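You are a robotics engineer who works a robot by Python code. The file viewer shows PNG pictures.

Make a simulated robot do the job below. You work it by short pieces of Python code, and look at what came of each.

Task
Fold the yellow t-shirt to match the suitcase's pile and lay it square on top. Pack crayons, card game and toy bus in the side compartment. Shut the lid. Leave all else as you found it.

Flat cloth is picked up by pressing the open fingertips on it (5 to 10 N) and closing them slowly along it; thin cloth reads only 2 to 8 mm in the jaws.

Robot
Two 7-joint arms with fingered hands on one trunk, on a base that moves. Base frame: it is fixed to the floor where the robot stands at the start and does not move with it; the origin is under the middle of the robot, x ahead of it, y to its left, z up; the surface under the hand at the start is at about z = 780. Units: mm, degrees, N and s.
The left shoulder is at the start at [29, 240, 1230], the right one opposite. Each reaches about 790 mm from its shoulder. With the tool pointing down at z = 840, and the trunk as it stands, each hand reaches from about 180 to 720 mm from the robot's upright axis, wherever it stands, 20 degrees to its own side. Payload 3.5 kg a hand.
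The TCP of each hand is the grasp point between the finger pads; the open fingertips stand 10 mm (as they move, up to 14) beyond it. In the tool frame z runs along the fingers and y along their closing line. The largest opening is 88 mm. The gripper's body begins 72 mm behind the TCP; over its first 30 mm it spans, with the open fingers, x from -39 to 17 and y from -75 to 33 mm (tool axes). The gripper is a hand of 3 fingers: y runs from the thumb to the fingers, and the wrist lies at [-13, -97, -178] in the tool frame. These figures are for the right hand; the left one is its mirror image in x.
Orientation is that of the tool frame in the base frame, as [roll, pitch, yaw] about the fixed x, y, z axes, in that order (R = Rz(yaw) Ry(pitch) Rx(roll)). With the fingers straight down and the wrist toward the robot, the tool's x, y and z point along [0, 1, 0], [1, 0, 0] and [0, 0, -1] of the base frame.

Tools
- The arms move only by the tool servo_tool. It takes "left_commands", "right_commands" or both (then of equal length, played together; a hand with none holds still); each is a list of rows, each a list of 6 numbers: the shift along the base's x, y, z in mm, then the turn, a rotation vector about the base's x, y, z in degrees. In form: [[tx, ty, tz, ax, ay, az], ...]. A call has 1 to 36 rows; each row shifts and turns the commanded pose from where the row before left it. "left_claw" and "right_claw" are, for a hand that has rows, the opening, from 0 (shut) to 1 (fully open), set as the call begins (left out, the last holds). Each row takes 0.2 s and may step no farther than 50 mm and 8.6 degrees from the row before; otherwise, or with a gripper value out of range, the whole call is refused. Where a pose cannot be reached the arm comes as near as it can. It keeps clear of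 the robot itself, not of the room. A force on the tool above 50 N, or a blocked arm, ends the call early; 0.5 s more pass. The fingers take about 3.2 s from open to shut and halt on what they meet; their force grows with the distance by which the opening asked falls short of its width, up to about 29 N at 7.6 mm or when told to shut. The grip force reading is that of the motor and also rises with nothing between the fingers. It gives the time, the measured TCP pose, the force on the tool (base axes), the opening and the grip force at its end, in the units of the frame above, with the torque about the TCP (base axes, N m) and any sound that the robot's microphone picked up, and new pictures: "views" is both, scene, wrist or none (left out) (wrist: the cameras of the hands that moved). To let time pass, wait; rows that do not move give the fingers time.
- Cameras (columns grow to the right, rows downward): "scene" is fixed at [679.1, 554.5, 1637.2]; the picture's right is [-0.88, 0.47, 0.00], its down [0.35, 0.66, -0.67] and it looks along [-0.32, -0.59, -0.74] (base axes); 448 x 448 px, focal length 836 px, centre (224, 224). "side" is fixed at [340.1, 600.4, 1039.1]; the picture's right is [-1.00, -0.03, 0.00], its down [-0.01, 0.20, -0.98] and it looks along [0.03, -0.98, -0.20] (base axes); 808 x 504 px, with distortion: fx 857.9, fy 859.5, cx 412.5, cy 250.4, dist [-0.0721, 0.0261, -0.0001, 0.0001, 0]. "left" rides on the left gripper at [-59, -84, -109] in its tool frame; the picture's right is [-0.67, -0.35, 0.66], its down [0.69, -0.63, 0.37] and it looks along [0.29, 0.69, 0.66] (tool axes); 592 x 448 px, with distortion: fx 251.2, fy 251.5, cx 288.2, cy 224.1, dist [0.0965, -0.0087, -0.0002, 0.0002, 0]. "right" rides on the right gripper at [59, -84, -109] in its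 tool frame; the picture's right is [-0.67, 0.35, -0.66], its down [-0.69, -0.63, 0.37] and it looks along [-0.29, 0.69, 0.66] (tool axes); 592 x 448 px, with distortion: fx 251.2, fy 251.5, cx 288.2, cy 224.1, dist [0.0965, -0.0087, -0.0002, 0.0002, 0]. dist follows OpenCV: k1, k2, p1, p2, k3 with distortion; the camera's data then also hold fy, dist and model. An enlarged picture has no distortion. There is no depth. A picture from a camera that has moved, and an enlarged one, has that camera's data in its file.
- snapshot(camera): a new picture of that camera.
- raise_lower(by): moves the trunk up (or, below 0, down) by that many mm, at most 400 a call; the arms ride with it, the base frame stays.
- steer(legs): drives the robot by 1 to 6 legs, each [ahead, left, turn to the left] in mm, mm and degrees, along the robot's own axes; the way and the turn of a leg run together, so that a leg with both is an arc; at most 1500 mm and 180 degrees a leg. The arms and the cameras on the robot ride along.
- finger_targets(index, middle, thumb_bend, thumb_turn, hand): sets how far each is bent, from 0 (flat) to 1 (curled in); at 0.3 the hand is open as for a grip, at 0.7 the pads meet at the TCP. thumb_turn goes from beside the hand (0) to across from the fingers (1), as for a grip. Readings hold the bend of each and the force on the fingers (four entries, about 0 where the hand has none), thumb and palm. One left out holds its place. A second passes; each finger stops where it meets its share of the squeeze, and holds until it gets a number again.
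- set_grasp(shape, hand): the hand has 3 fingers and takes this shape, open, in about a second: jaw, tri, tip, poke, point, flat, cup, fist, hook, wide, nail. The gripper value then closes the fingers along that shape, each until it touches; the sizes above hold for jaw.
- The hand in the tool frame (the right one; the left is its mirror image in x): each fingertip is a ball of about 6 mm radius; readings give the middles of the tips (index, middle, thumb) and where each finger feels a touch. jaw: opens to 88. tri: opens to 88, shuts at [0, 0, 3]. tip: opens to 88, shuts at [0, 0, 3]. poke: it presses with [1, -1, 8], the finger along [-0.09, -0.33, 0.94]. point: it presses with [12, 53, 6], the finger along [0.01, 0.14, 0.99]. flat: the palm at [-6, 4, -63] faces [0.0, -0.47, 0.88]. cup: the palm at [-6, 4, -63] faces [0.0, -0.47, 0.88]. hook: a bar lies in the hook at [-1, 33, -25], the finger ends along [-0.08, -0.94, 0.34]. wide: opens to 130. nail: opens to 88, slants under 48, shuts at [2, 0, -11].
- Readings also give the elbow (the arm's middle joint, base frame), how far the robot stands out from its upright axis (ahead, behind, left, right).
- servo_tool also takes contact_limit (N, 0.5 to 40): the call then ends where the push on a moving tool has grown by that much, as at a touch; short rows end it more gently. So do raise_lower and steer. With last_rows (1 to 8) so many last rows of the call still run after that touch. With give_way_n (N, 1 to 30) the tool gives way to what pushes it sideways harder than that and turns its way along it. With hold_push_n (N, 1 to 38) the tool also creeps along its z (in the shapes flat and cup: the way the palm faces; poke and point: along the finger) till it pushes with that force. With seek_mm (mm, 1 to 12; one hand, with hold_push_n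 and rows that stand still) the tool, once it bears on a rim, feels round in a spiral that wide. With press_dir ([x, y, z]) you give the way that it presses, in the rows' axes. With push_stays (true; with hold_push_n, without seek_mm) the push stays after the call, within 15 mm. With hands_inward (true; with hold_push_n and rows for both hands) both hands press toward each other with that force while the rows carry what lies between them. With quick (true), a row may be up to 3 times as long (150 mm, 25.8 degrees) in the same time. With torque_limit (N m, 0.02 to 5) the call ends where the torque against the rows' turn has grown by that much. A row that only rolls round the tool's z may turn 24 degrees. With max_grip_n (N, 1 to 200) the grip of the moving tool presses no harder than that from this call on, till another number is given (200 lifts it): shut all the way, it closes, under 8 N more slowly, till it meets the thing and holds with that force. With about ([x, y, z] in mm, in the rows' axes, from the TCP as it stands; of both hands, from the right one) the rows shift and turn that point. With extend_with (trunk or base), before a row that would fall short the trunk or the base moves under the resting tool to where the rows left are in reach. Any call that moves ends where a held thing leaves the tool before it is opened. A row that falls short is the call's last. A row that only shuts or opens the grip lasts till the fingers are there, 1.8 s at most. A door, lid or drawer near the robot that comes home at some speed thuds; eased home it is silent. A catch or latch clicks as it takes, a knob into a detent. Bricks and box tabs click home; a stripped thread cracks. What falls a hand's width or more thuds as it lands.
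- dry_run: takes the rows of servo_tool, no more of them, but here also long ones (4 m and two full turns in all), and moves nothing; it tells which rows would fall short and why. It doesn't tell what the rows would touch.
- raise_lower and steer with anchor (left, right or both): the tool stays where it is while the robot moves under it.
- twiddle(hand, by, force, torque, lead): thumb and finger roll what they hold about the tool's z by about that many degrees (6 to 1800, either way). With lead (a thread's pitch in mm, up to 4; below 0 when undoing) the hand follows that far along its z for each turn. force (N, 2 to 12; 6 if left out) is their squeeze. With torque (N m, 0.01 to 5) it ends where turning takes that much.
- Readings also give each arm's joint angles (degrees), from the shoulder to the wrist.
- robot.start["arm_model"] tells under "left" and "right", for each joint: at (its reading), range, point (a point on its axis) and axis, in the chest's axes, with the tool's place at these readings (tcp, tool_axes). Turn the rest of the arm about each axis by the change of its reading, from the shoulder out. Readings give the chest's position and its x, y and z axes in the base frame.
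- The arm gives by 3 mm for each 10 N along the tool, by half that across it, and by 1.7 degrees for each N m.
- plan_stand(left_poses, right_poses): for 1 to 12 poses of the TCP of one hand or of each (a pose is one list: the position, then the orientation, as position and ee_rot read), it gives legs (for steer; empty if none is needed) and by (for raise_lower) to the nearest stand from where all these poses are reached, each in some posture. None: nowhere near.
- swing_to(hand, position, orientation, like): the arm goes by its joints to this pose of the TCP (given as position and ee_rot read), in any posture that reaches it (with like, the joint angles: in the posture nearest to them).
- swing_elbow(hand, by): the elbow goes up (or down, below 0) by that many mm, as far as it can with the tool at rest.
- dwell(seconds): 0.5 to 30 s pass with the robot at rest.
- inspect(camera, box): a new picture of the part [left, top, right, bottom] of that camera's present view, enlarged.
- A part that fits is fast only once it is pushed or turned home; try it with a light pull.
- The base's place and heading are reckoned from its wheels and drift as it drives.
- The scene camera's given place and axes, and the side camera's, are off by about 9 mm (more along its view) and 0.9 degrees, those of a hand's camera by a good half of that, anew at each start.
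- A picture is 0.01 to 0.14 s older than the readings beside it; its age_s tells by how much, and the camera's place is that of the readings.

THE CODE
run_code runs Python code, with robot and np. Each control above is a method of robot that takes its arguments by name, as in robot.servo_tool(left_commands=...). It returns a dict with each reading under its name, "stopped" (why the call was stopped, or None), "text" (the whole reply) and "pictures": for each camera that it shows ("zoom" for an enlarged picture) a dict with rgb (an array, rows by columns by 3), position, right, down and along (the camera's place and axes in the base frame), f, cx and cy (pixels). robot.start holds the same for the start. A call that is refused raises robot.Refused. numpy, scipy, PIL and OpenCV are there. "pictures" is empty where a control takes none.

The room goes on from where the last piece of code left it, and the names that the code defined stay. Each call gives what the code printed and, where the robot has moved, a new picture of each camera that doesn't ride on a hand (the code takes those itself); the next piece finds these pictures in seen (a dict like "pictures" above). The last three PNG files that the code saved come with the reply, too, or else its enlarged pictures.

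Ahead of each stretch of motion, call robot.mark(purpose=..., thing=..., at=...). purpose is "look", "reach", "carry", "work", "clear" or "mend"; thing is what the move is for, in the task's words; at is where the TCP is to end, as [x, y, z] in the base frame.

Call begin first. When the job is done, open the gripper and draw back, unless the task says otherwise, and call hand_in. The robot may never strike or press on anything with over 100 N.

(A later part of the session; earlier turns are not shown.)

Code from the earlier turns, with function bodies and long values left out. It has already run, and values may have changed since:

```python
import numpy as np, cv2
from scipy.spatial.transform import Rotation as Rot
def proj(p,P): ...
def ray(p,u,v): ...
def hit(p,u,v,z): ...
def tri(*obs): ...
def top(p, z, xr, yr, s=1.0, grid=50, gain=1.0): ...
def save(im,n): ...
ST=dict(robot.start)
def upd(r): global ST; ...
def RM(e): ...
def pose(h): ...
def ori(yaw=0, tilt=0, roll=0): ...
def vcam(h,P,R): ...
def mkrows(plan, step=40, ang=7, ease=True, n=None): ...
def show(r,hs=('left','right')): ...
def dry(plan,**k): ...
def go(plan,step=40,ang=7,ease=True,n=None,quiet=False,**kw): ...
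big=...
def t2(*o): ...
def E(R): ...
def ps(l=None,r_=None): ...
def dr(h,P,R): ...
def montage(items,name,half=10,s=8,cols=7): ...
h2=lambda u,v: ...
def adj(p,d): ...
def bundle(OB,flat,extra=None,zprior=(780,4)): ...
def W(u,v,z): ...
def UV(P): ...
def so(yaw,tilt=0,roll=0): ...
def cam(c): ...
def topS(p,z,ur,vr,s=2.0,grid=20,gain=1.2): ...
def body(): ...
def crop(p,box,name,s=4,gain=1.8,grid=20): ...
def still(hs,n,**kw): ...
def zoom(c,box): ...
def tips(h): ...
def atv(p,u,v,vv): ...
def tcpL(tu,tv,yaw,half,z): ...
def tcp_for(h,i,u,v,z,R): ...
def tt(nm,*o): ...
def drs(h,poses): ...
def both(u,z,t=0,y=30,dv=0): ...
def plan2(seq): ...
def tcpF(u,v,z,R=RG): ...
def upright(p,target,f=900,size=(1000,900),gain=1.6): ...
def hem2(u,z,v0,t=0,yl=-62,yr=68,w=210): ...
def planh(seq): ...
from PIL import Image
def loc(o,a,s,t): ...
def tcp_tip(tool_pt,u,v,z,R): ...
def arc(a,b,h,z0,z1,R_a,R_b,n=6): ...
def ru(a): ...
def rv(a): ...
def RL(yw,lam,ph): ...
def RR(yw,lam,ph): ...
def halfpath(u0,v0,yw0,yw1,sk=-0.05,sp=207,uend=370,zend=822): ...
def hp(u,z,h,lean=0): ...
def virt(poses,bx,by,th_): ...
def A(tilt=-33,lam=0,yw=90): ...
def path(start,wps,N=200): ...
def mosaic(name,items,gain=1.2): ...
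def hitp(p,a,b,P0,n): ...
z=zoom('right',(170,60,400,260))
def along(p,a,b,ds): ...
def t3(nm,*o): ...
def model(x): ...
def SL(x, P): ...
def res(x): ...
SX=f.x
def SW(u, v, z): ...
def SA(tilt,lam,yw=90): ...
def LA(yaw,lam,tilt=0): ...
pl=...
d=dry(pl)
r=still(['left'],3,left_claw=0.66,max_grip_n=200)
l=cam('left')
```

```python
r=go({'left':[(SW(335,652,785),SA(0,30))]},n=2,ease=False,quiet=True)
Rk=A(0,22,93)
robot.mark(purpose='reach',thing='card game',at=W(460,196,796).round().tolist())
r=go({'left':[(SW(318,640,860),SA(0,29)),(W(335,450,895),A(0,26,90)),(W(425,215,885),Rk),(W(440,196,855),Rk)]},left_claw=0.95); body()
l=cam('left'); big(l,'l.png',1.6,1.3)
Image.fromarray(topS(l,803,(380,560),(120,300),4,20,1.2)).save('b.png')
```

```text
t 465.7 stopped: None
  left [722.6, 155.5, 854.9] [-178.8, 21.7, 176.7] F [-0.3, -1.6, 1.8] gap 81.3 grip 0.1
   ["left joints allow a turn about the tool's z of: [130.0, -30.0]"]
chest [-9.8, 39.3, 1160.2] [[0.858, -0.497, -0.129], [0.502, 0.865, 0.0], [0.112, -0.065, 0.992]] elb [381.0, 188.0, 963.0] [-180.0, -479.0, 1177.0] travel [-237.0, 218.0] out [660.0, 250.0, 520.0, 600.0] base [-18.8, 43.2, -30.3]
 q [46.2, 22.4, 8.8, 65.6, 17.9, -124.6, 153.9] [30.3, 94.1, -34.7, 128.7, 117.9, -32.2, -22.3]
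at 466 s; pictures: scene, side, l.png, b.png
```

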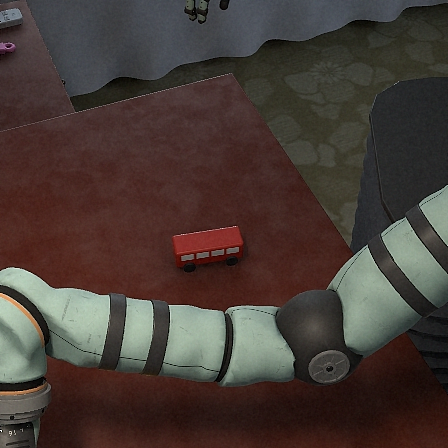

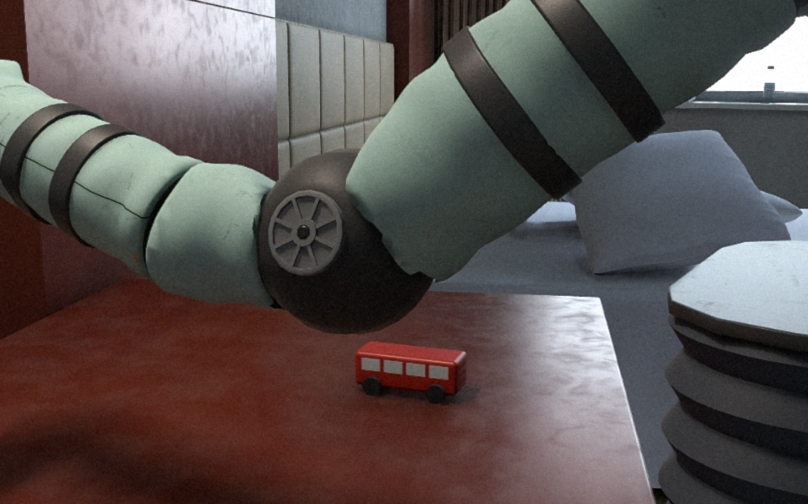

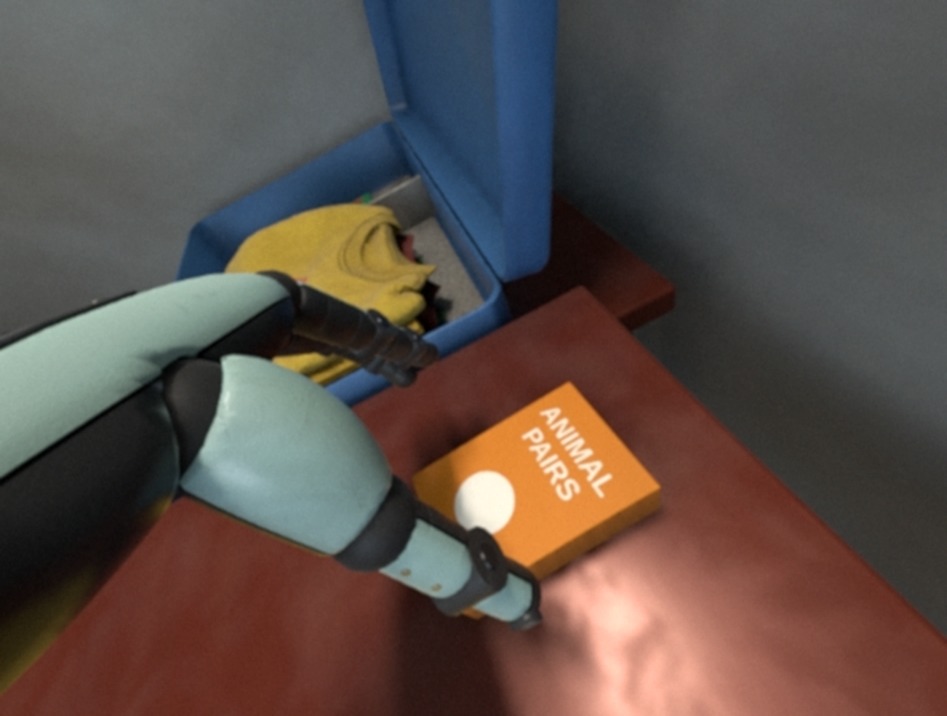

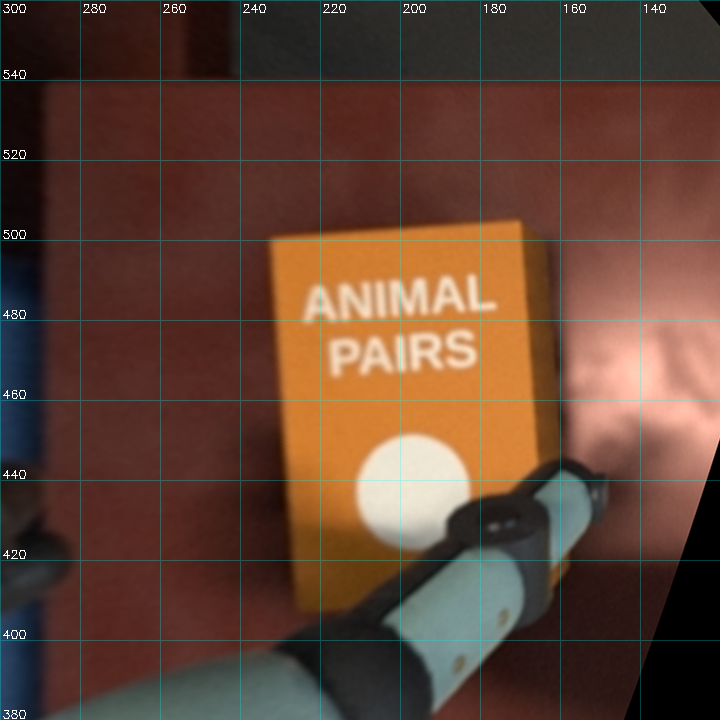

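```python
LIDA=l; LIDAz=zoom('left',(110,0,430,270)); big(LIDAz,'z.png',2,1.5)
Rk=A(0,22,90); Rk=Rot.from_euler('z',4,degrees=True)*Rk
Gk=W(452,198,795)
r=go({'left':[(Gk,Rk)]},step=20)
if not r['stopped']:
    r=still(['left'],6,left_claw=0.0,max_grip_n=20); print(ST['left_fingertips'])
l0=cam('left'); big(l0,'l.png',1.6,1.3)
```

```text
t 466.9 stopped: None
  left [734.4, 155.6, 794.6] [-180.0, 21.9, 177.4] F [-0.9, -0.7, 2.9] gap 81.3 grip 0.0
   ["left joints allow a turn about the tool's z of: [200.0, -20.0]"]
t 470.2 stopped: None
  left [734.6, 156.1, 794.9] [179.9, 21.9, 177.3] F [0.2, -1.5, 4.0] gap 56.2 grip 20.0
   ["left joints allow a turn about the tool's z of: [200.0, -20.0]"]
[[-4.0, 37.3, 4.7], [10.3, 35.9, 3.8], [-0.9, -30.9, 3.0]]
at 470 s; pictures: scene, side, z.png, l.png
```

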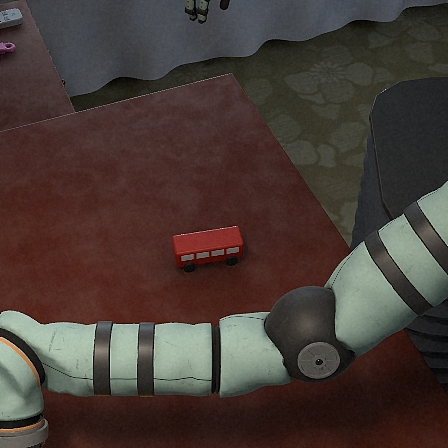

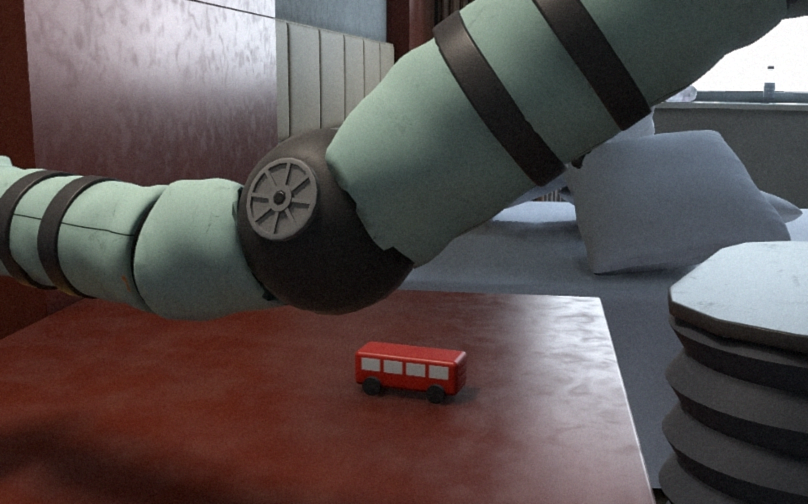

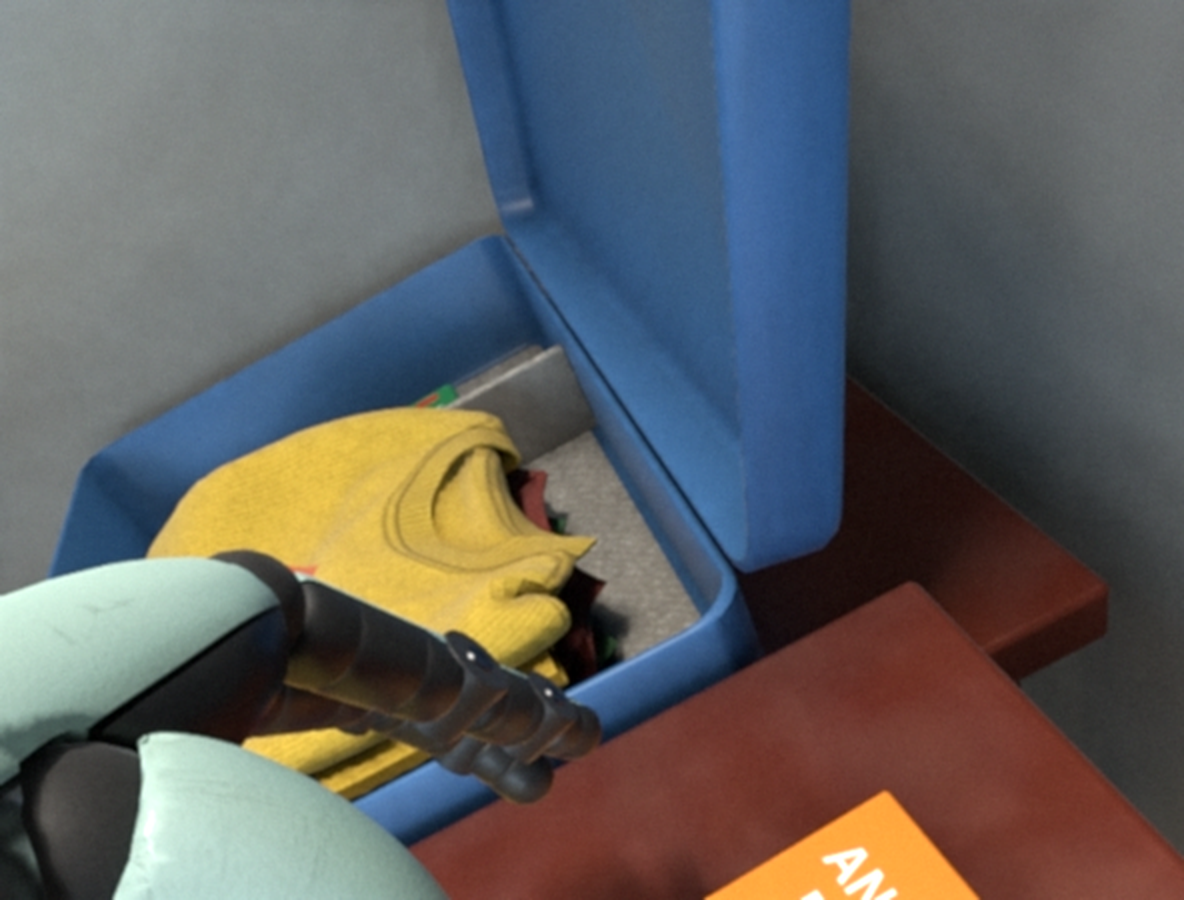

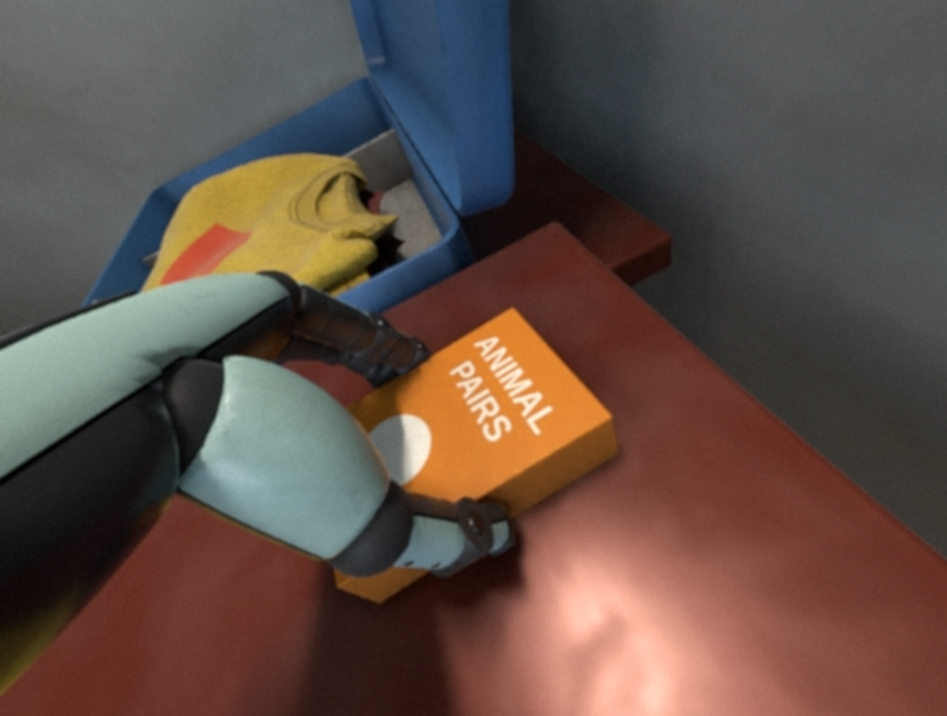

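```python
robot.mark(purpose='carry',thing='card game',at=SW(330,649,742).round().tolist())
pl={'left':[(W(440,200,840),Rk),(W(370,330,885),A(0,22,92)),(SW(290,600,875),SA(0,22)),(SW(272,649,845),SA(0,22)),(SW(272,649,815),SA(0,22))]}
d=dry(pl)
if 'every row' in d['text']:
    r=go(pl); body()
    l=cam('left'); L6=l; big(l,'l.png',1.6,1.5)
    Image.fromarray(topS(l,749,(180,480),(540,780),3,20,1.7)).save('a.png')
    Image.fromarray(topS(l,823,(180,480),(540,780),3,20,1.7)).save('b.png')
```

```text
every row is in reach
left fingertips at the last pose, as now bent (base frame): [[619.0, 662.0, 812.0], [605.0, 663.0, 808.0], [607.0, 595.0, 812.0]]
t 474.7 stopped: None
  left [609.0, 626.2, 814.1] [-179.9, 21.9, 172.6] F [1.1, -2.7, 1.6] gap 56.2 grip 19.9
   ["left joints allow a turn about the tool's z of: [50.0, -60.0]"]
chest [-10.5, 41.3, 1159.5] [[0.858, -0.498, -0.128], [0.502, 0.865, -0.001], [0.112, -0.064, 0.992]] elb [244.0, 454.0, 980.0] [-180.0, -479.0, 1176.0] travel [-237.0, 218.0] out [440.0, 250.0, 870.0, 600.0] base [-18.8, 43.2, -30.3]
 q [-5.4, 50.7, 39.5, 67.6, 36.6, -74.6, 104.1] [30.5, 93.9, -34.7, 128.4, 118.0, -32.5, -22.2]
at 475 s; pictures: scene, side, l.png, a.png, b.png
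```

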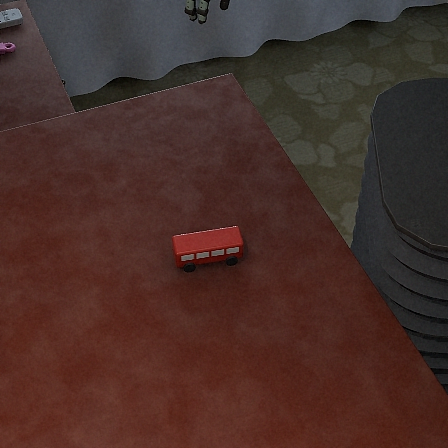

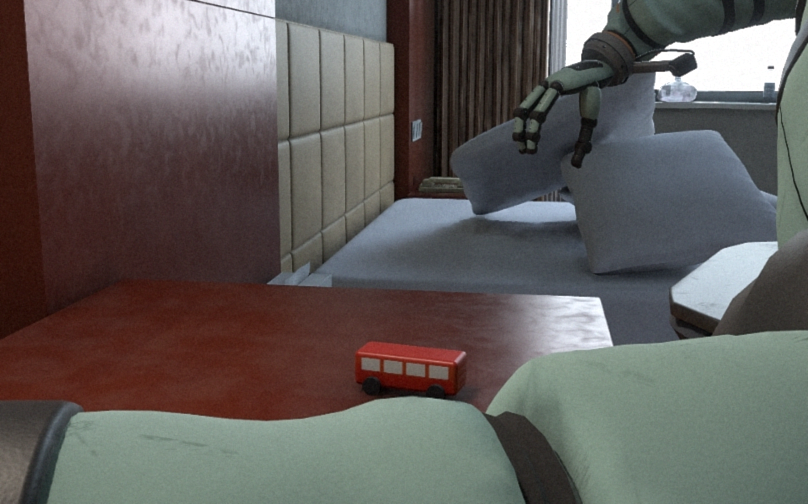

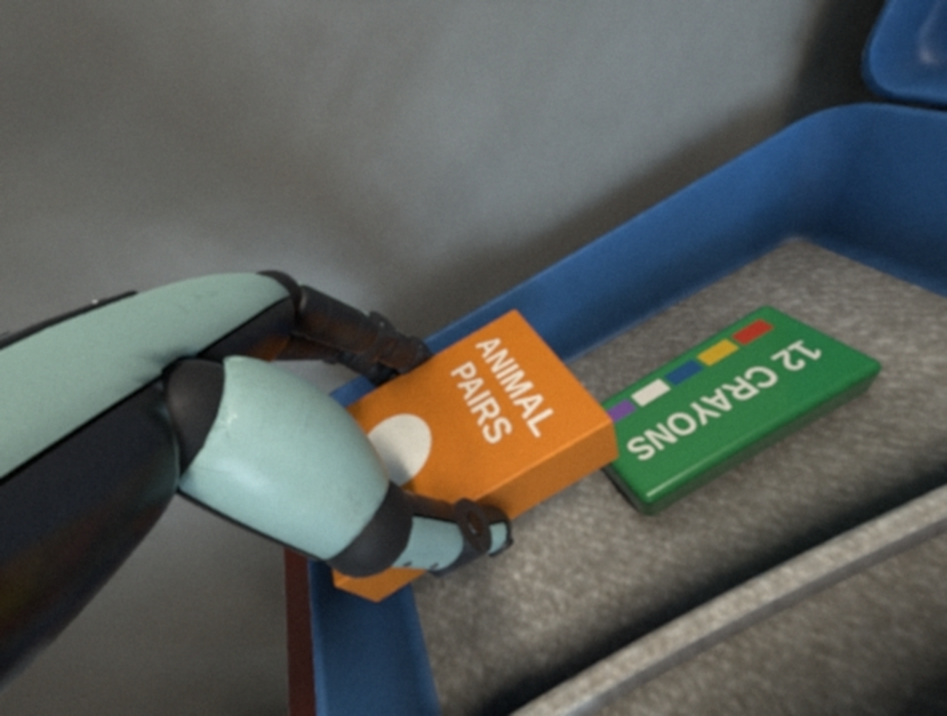

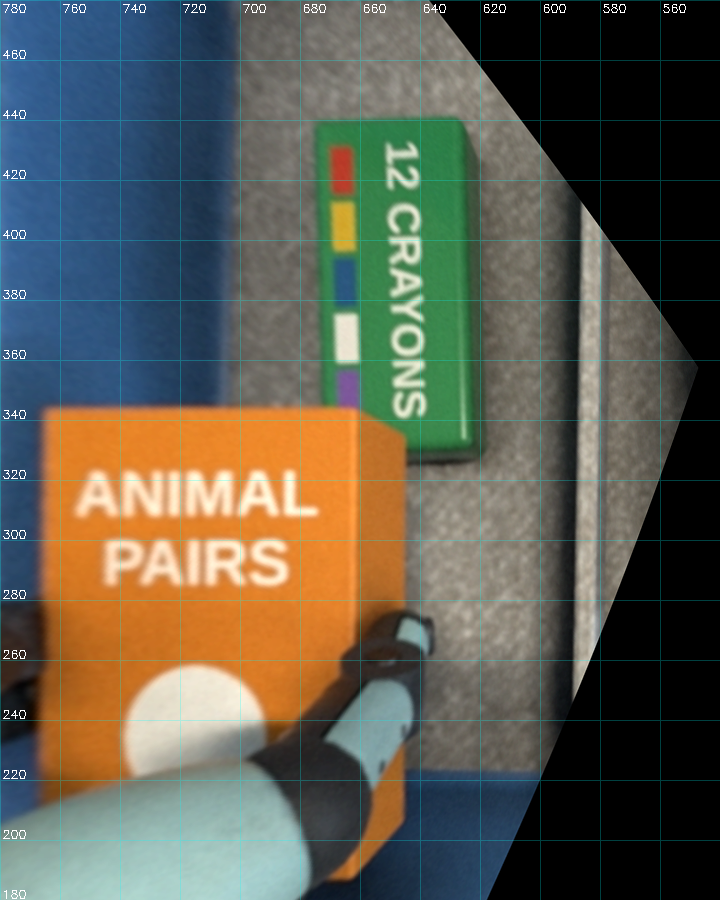

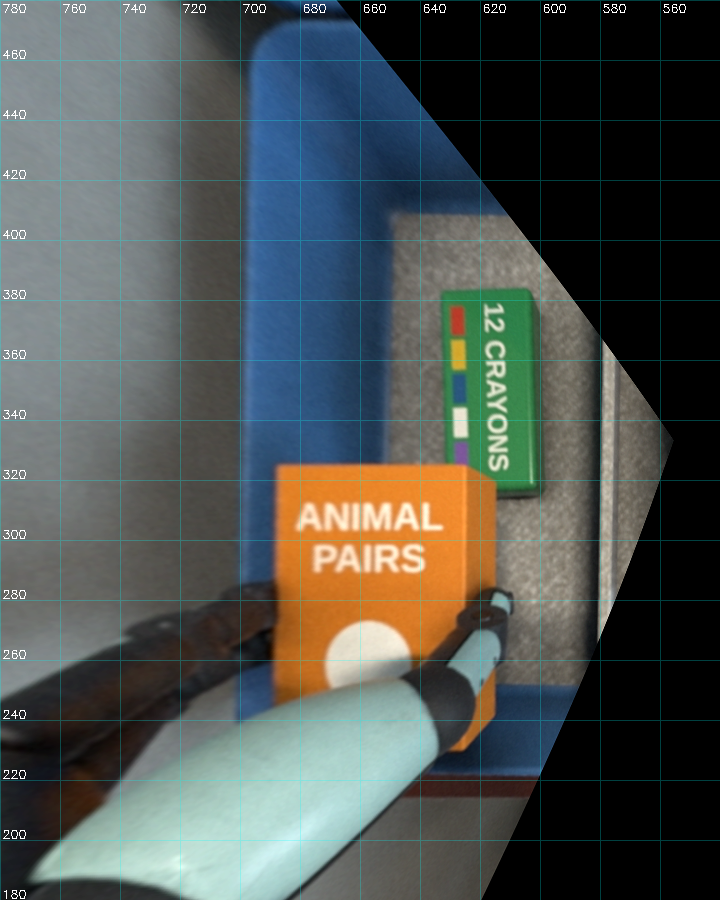

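```python
print(drs('left',[(SW(268,646,765),SA(0,22)),(SW(272,646,744),SA(0,22)),(SW(332,646,743),SA(0,22))]))
r=go({'left':[(SW(268,646,775),SA(0,22)),(SW(269,646,752),SA(0,22)),(SW(278,646,744.5),SA(0,22)),(SW(320,646,744),SA(0,22))]},step=13)
l=cam('left'); big(l,'l.png',1.6,1.6)
Image.fromarray(topS(l,749,(200,520),(540,780),3,20,1.7)).save('a.png')
```

```text
every row is in reach
t 477.4 stopped: None
  left [655.9, 616.3, 744.9] [179.8, 22.4, 172.5] F [-0.9, -1.0, 1.0] gap 55.1 grip 19.5
   ["left joints allow a turn about the tool's z of: [40.0, -20.0]"]
at 477 s; pictures: scene, side, l.png, a.png
```

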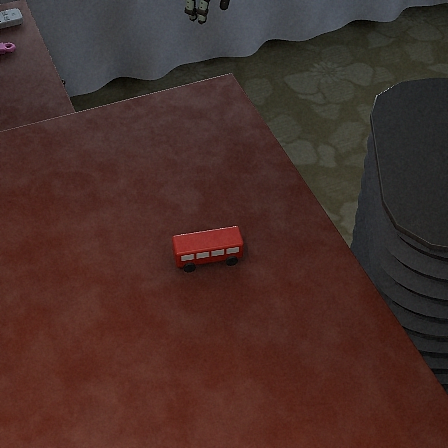

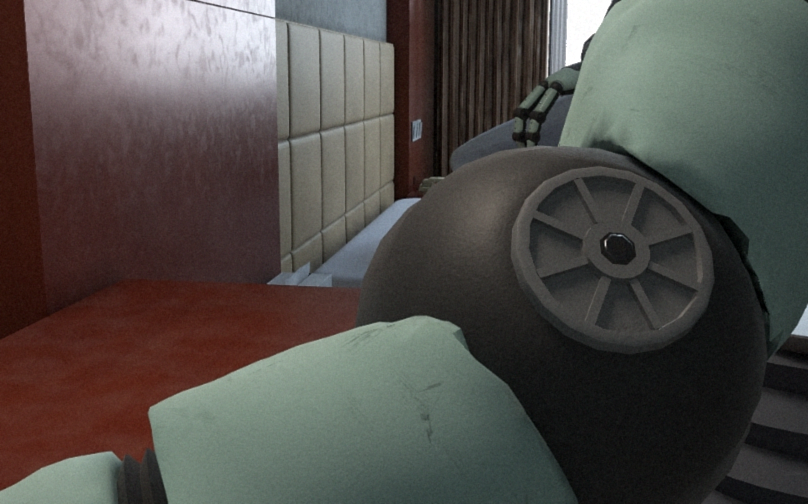

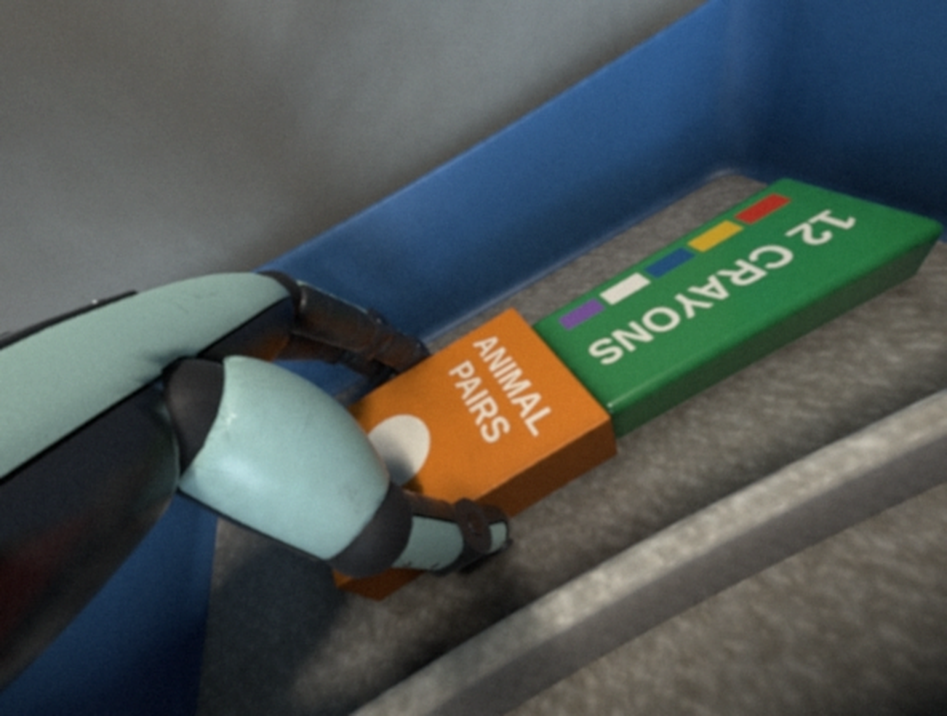

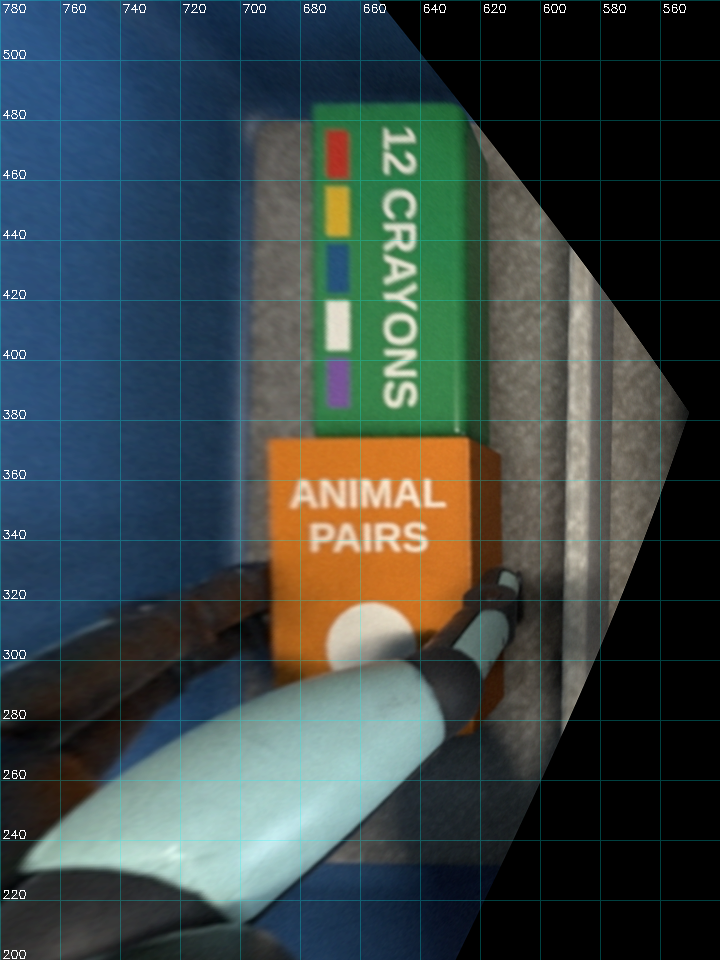

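```python
r=go({'left':[(SW(333,646,742),SA(0,22))]},step=4,ease=False,contact_limit=6)
if not r['stopped'] or 'contact' in str(r['stopped']):
    robot.mark(purpose='clear',thing='card game',at=SW(305,640,850).round().tolist())
    r=still(['left'],3,left_claw=0.8,max_grip_n=200)
l=cam('left'); L7=l; big(l,'l.png',1.6,1.6)
Image.fromarray(topS(l,750,(200,520),(540,780),3,20,1.7)).save('a.png')
```

```text
t 478.5 stopped: None
  left [668.3, 614.3, 741.3] [-179.8, 21.8, 172.7] F [-0.7, -1.0, 1.6] gap 55.1 grip 19.8
   ["left joints allow a turn about the tool's z of: [40.0, -10.0]"]
t 480.2 stopped: None
  left [668.1, 614.2, 741.6] [-179.9, 21.7, 172.6] F [-0.6, -1.2, 2.5] gap 72.4 grip 0.0
   ["left joints allow a turn about the tool's z of: [40.0, -10.0]"]
at 480 s; pictures: scene, side, l.png, a.png
```

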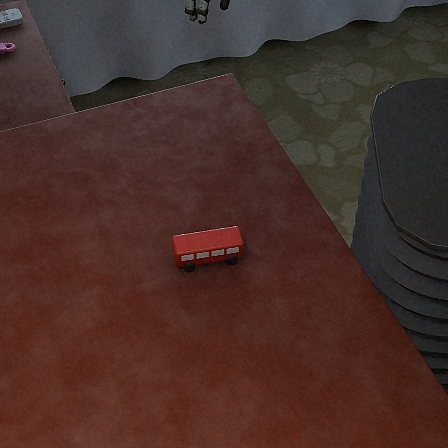

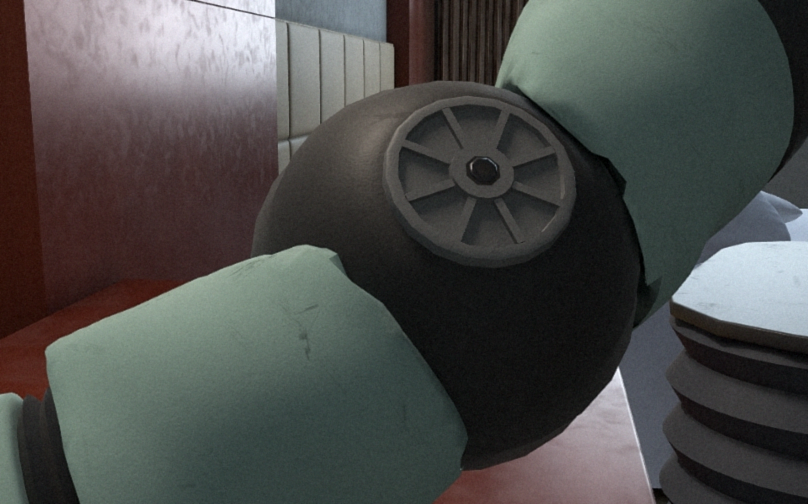

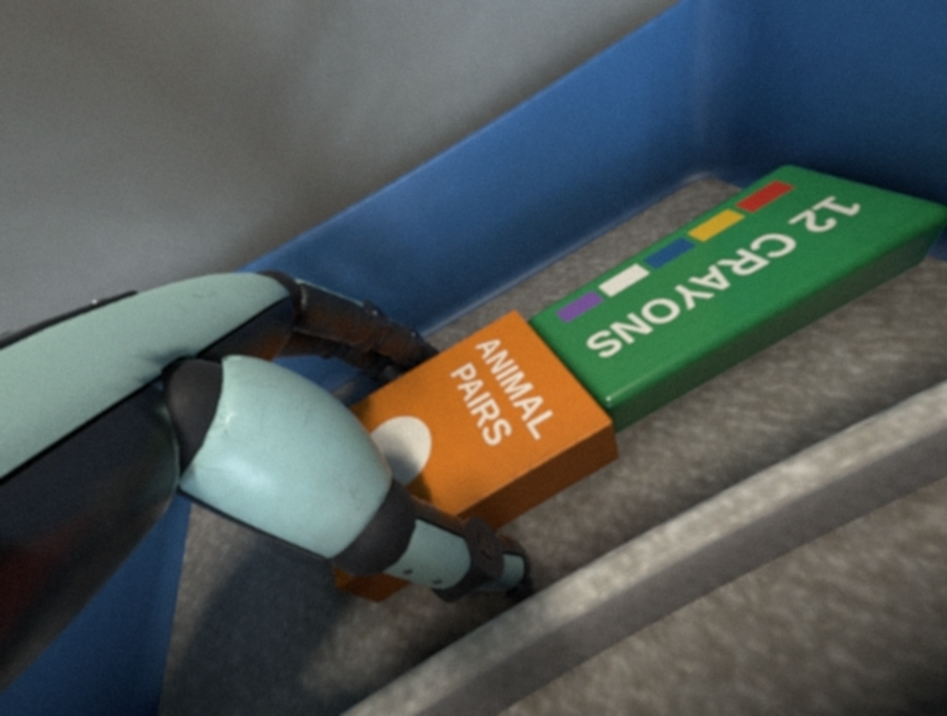

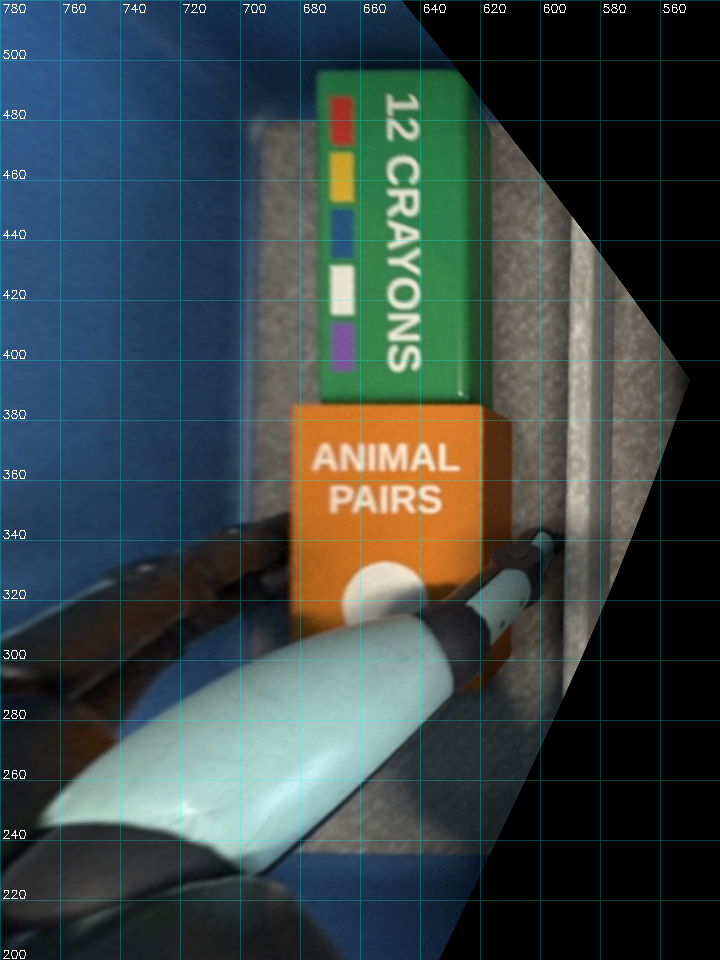

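```python
Rbp=so(SX[4],-12,12); Rbg=ori(-108,-12,12); Gb=np.array([363,-87,808.])
print(drs('left',[(SW(315,640,860),SA(0,22)),(np.array([540,350,915.]),ori(15,-5,12)),(np.array([400,-20,900.]),ori(-85,-10,12)),(Gb+[0,6,60],Rbg),(Gb,Rbg),(Gb+[10,20,70],Rbg),(np.array([500,300,900.]),ori(-40,-12,12)),(SW(262,645,860),Rbp),(SW(259,648,754),Rbp)]))
for tl,ro in [(-12,12),(-12,16),(-15,16),(-10,10)]:
    Rq=so(SX[4],tl,ro); print(tl,ro,drs('left',[(SW(315,640,860),SA(0,22)),(SW(262,645,860),Rq),(SW(259,648,752),Rq)]))
```

```text
every row is in reach
-12 12 every row is in reach
-12 16 every row is in reach
-15 16 every row is in reach
-10 10 every row is in reach
at 480 s; pictures: scene, side
```

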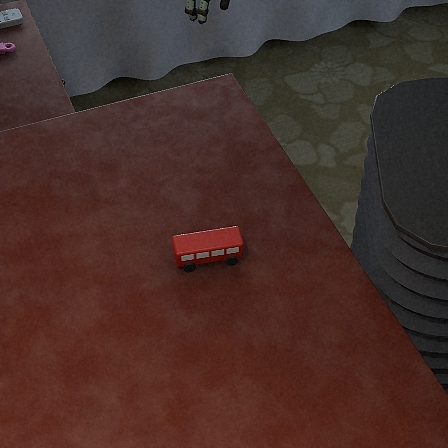

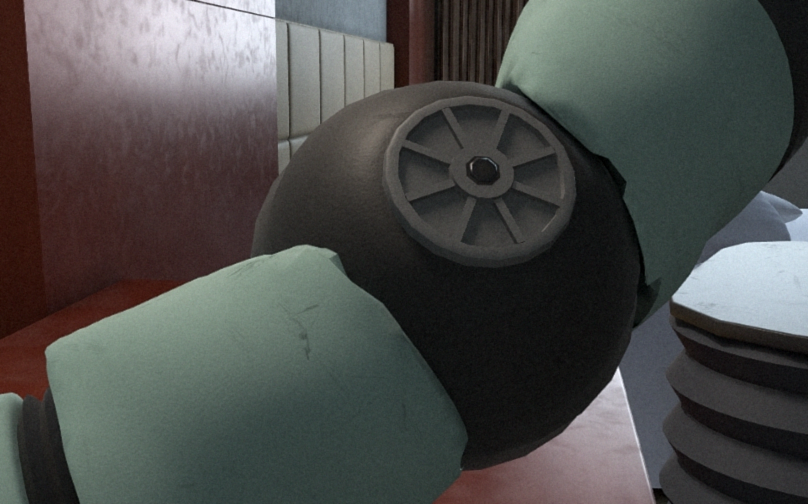

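```python
r=go({'left':[(SW(322,647,785),SA(0,22))]},n=2,ease=False,quiet=True)
robot.mark(purpose='reach',thing='toy bus',at=Gb.tolist())
r=go({'left':[(SW(305,635,865),SA(0,20,85)),(np.array([530,340,915.]),ori(10,-4,12)),(np.array([395,-20,895.]),ori(-88,-10,12)),(Gb+[0,0,58],Rbg)]},left_claw=0.7); body()
l=cam('left'); big(l,'l.png',1.6,1.3)
Image.fromarray(top(l,818,(290,440),(-160,-20),5,20,1.3)).save('a.png')
zh=zoom('side',(480,0,760,200)); big(zh,'z.png',1.5,1.5)
```

```text
t 488.8 stopped: None
  left [362.1, -88.7, 866.9] [-168.1, -12.0, -18.2] F [0.8, -0.2, 2.4] gap 64.8 grip 0.1
   ["left joints allow a turn about the tool's z of: [260.0, -110.0]"]
chest [-10.7, 39.0, 1159.9] [[0.858, -0.497, -0.129], [0.502, 0.865, 0.001], [0.111, -0.066, 0.992]] elb [373.0, 242.0, 952.0] [-180.0, -479.0, 1177.0] travel [-237.0, 218.0] out [440.0, 250.0, 440.0, 600.0] base [-18.8, 43.2, -30.3]
 q [39.6, 33.8, -39.3, 123.3, 80.4, -108.1, 21.6] [30.4, 94.1, -34.7, 128.6, 118.0, -32.3, -22.3]
at 489 s; pictures: scene, side, l.png, a.png, z.png
```

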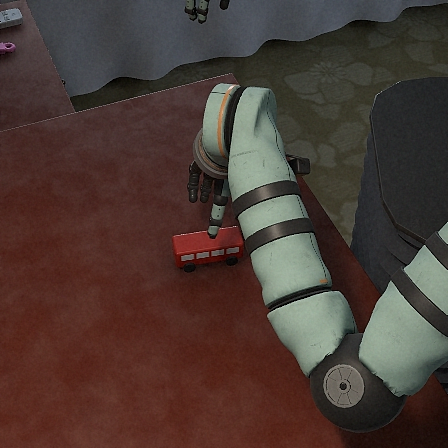

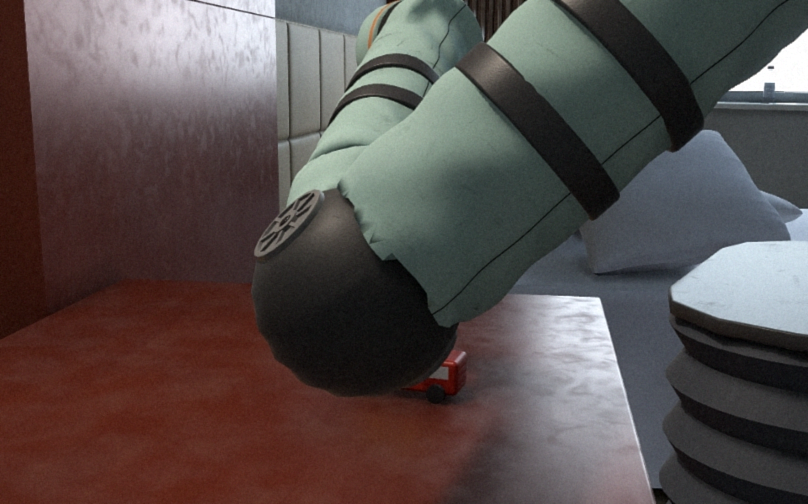

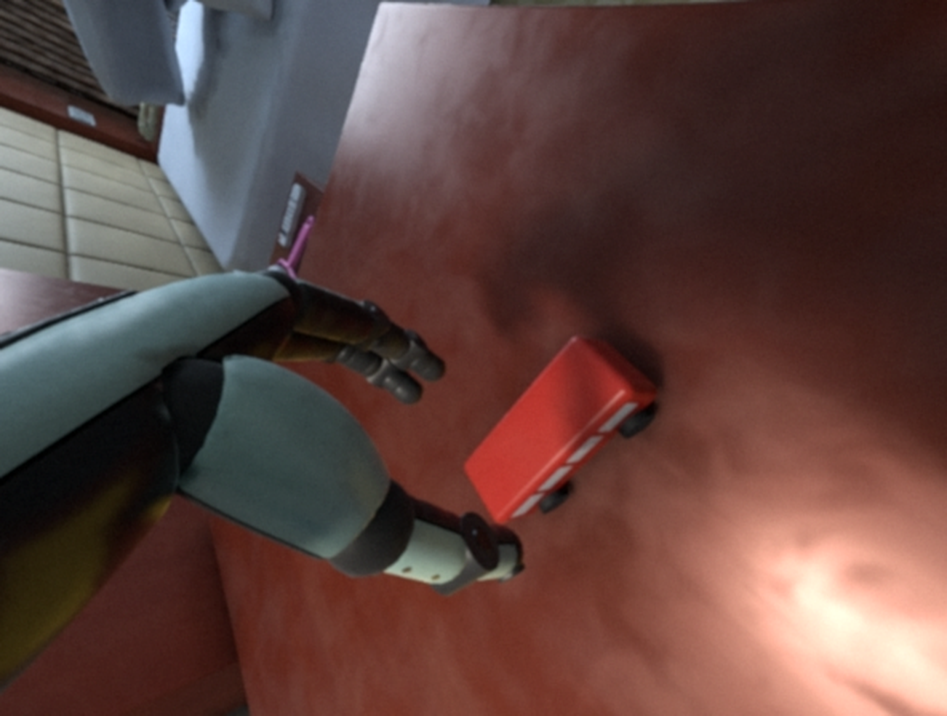

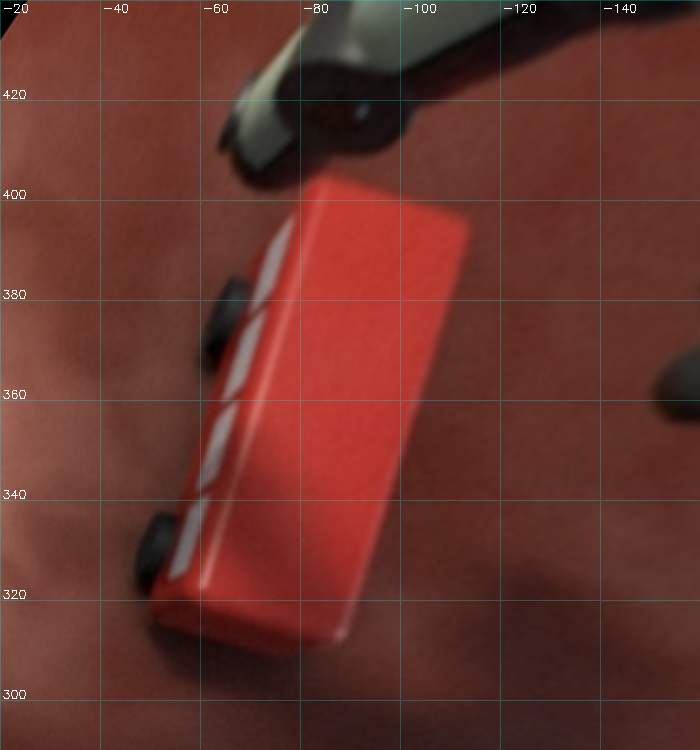

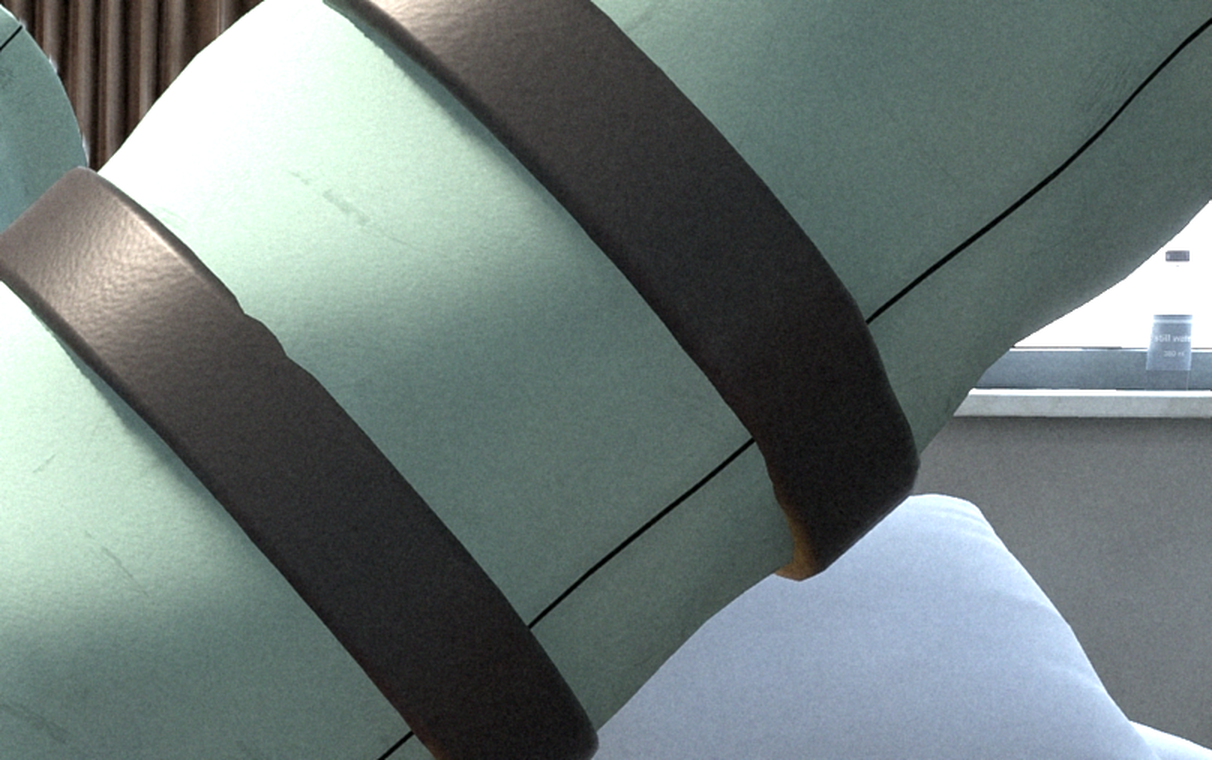

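```python
Gb=np.array([360,-86.5,808.]); Rbg=ori(-107.5,-12,12)
r=go({'left':[(Gb,Rbg)]},step=20)
if not r['stopped']:
    r=still(['left'],6,left_claw=0.0,max_grip_n=15); print(ST['left_fingertips']); body()
l0=cam('left'); big(l0,'l.png',1.6,1.3)
Image.fromarray(top(l0,818,(290,440),(-160,-20),5,20,1.3)).save('a.png')
```

```text
t 490.6 stopped: None
  left [360.8, -84.6, 807.2] [-167.9, -11.7, -17.7] F [0.0, -2.4, 1.2] gap 64.8 grip 0.0
   ["left joints allow a turn about the tool's z of: [260.0, -100.0]"]
t 493.8 stopped: None
  left [360.9, -84.8, 807.4] [-167.9, -11.8, -17.7] F [0.1, -2.5, 1.5] gap 25.4 grip 14.6
   ["left joints allow a turn about the tool's z of: [260.0, -100.0]"]
[[-4.7, 14.1, 3.2], [8.9, 13.7, 3.2], [-0.7, -28.1, 2.5]]
chest [-11.1, 39.4, 1160.6] [[0.858, -0.497, -0.128], [0.502, 0.865, 0.001], [0.11, -0.065, 0.992]] elb [340.0, 257.0, 925.0] [-180.0, -479.0, 1176.0] travel [-237.0, 218.0] out [440.0, 250.0, 440.0, 600.0] base [-18.8, 43.2, -30.3]
 q [31.9, 31.3, -40.9, 118.2, 69.1, -99.3, 11.5] [30.4, 93.9, -34.8, 128.5, 117.8, -32.4, -22.3]
at 494 s; pictures: scene, side, l.png, a.png
```

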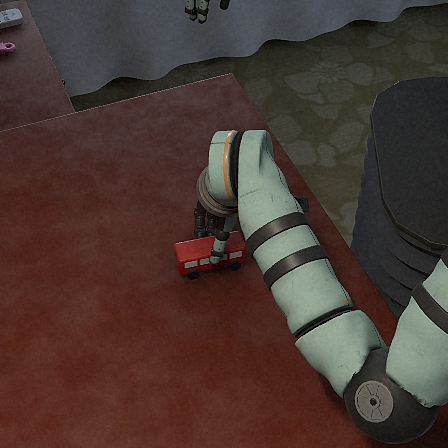

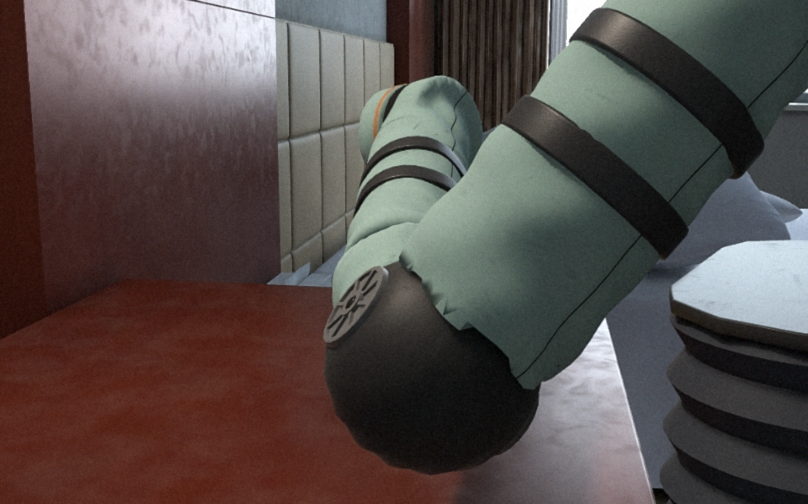

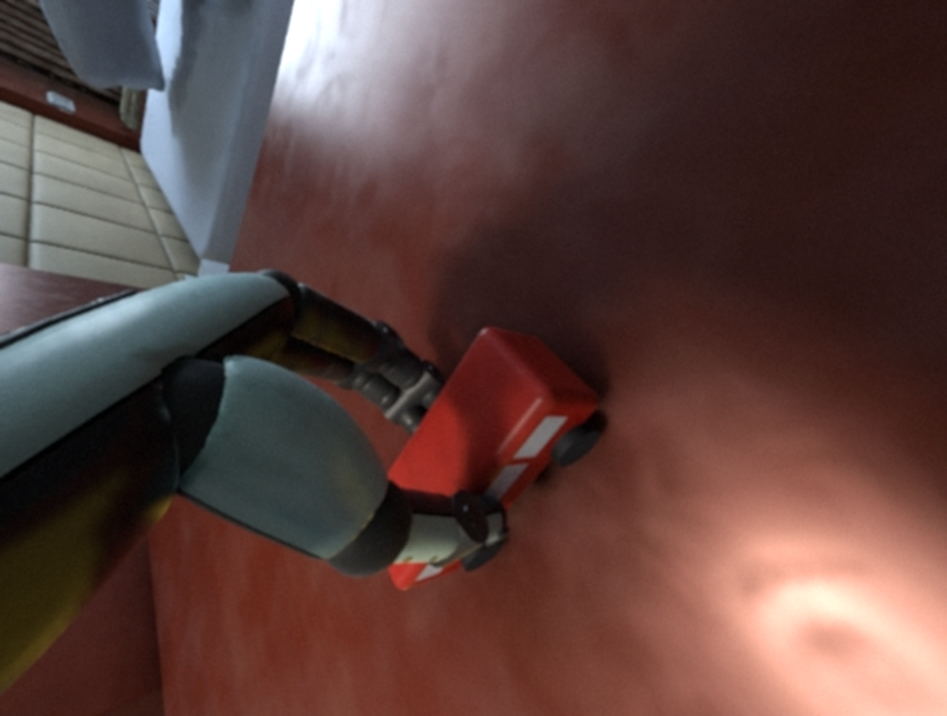

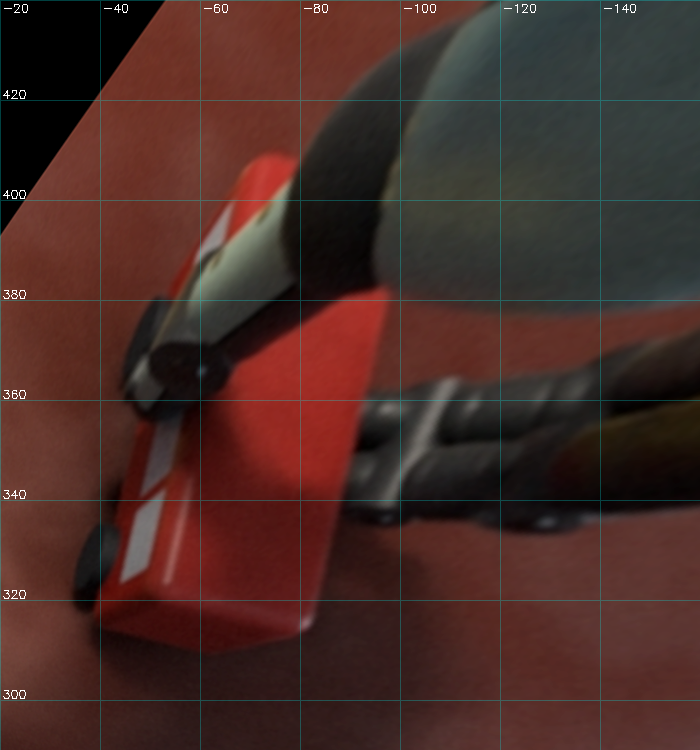

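```python
robot.mark(purpose='carry',thing='toy bus',at=SW(265,648,754).round().tolist())
pl={'left':[(Gb+[6,14,55],Rbg),(np.array([450,160,900.]),ori(-70,-12,12)),(np.array([545,480,895.]),ori(-22,-12,12)),(SW(264,640,865),Rbp),(SW(265,648,825),Rbp)]}
d=dry(pl)
if 'every row' in d['text']:
    r=go(pl); body()
    l=cam('left'); L8=l; big(l,'l.png',1.6,1.5)
    Image.fromarray(topS(l,749,(180,480),(540,780),3,20,1.7)).save('a.png')
    Image.fromarray(topS(l,835,(180,400),(560,740),4,20,1.7)).save('b.png')
```

```text
every row is in reach
left fingertips at the last pose, as now bent (base frame): [[614.0, 620.0, 818.0], [616.0, 634.0, 821.0], [574.0, 629.0, 827.0]]
t 499.8 stopped: None
  left [601.4, 626.4, 824.4] [-168.0, -11.9, 82.9] F [0.5, -0.4, 1.2] gap 25.1 grip 15.2
   ["left joints allow a turn about the tool's z of: [10.0, -110.0]"]
chest [-10.7, 41.7, 1161.0] [[0.858, -0.498, -0.127], [0.502, 0.865, -0.001], [0.11, -0.063, 0.992]] elb [289.0, 466.0, 1037.0] [-180.0, -479.0, 1176.0] travel [-237.0, 218.0] out [440.0, 250.0, 850.0, 600.0] base [-18.8, 43.2, -30.3]
 q [0.0, 63.7, 36.7, 45.4, 76.7, -73.7, -15.0] [30.5, 93.6, -34.9, 128.3, 117.7, -32.5, -22.2]
at 500 s; pictures: scene, side, l.png, a.png, b.png
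```

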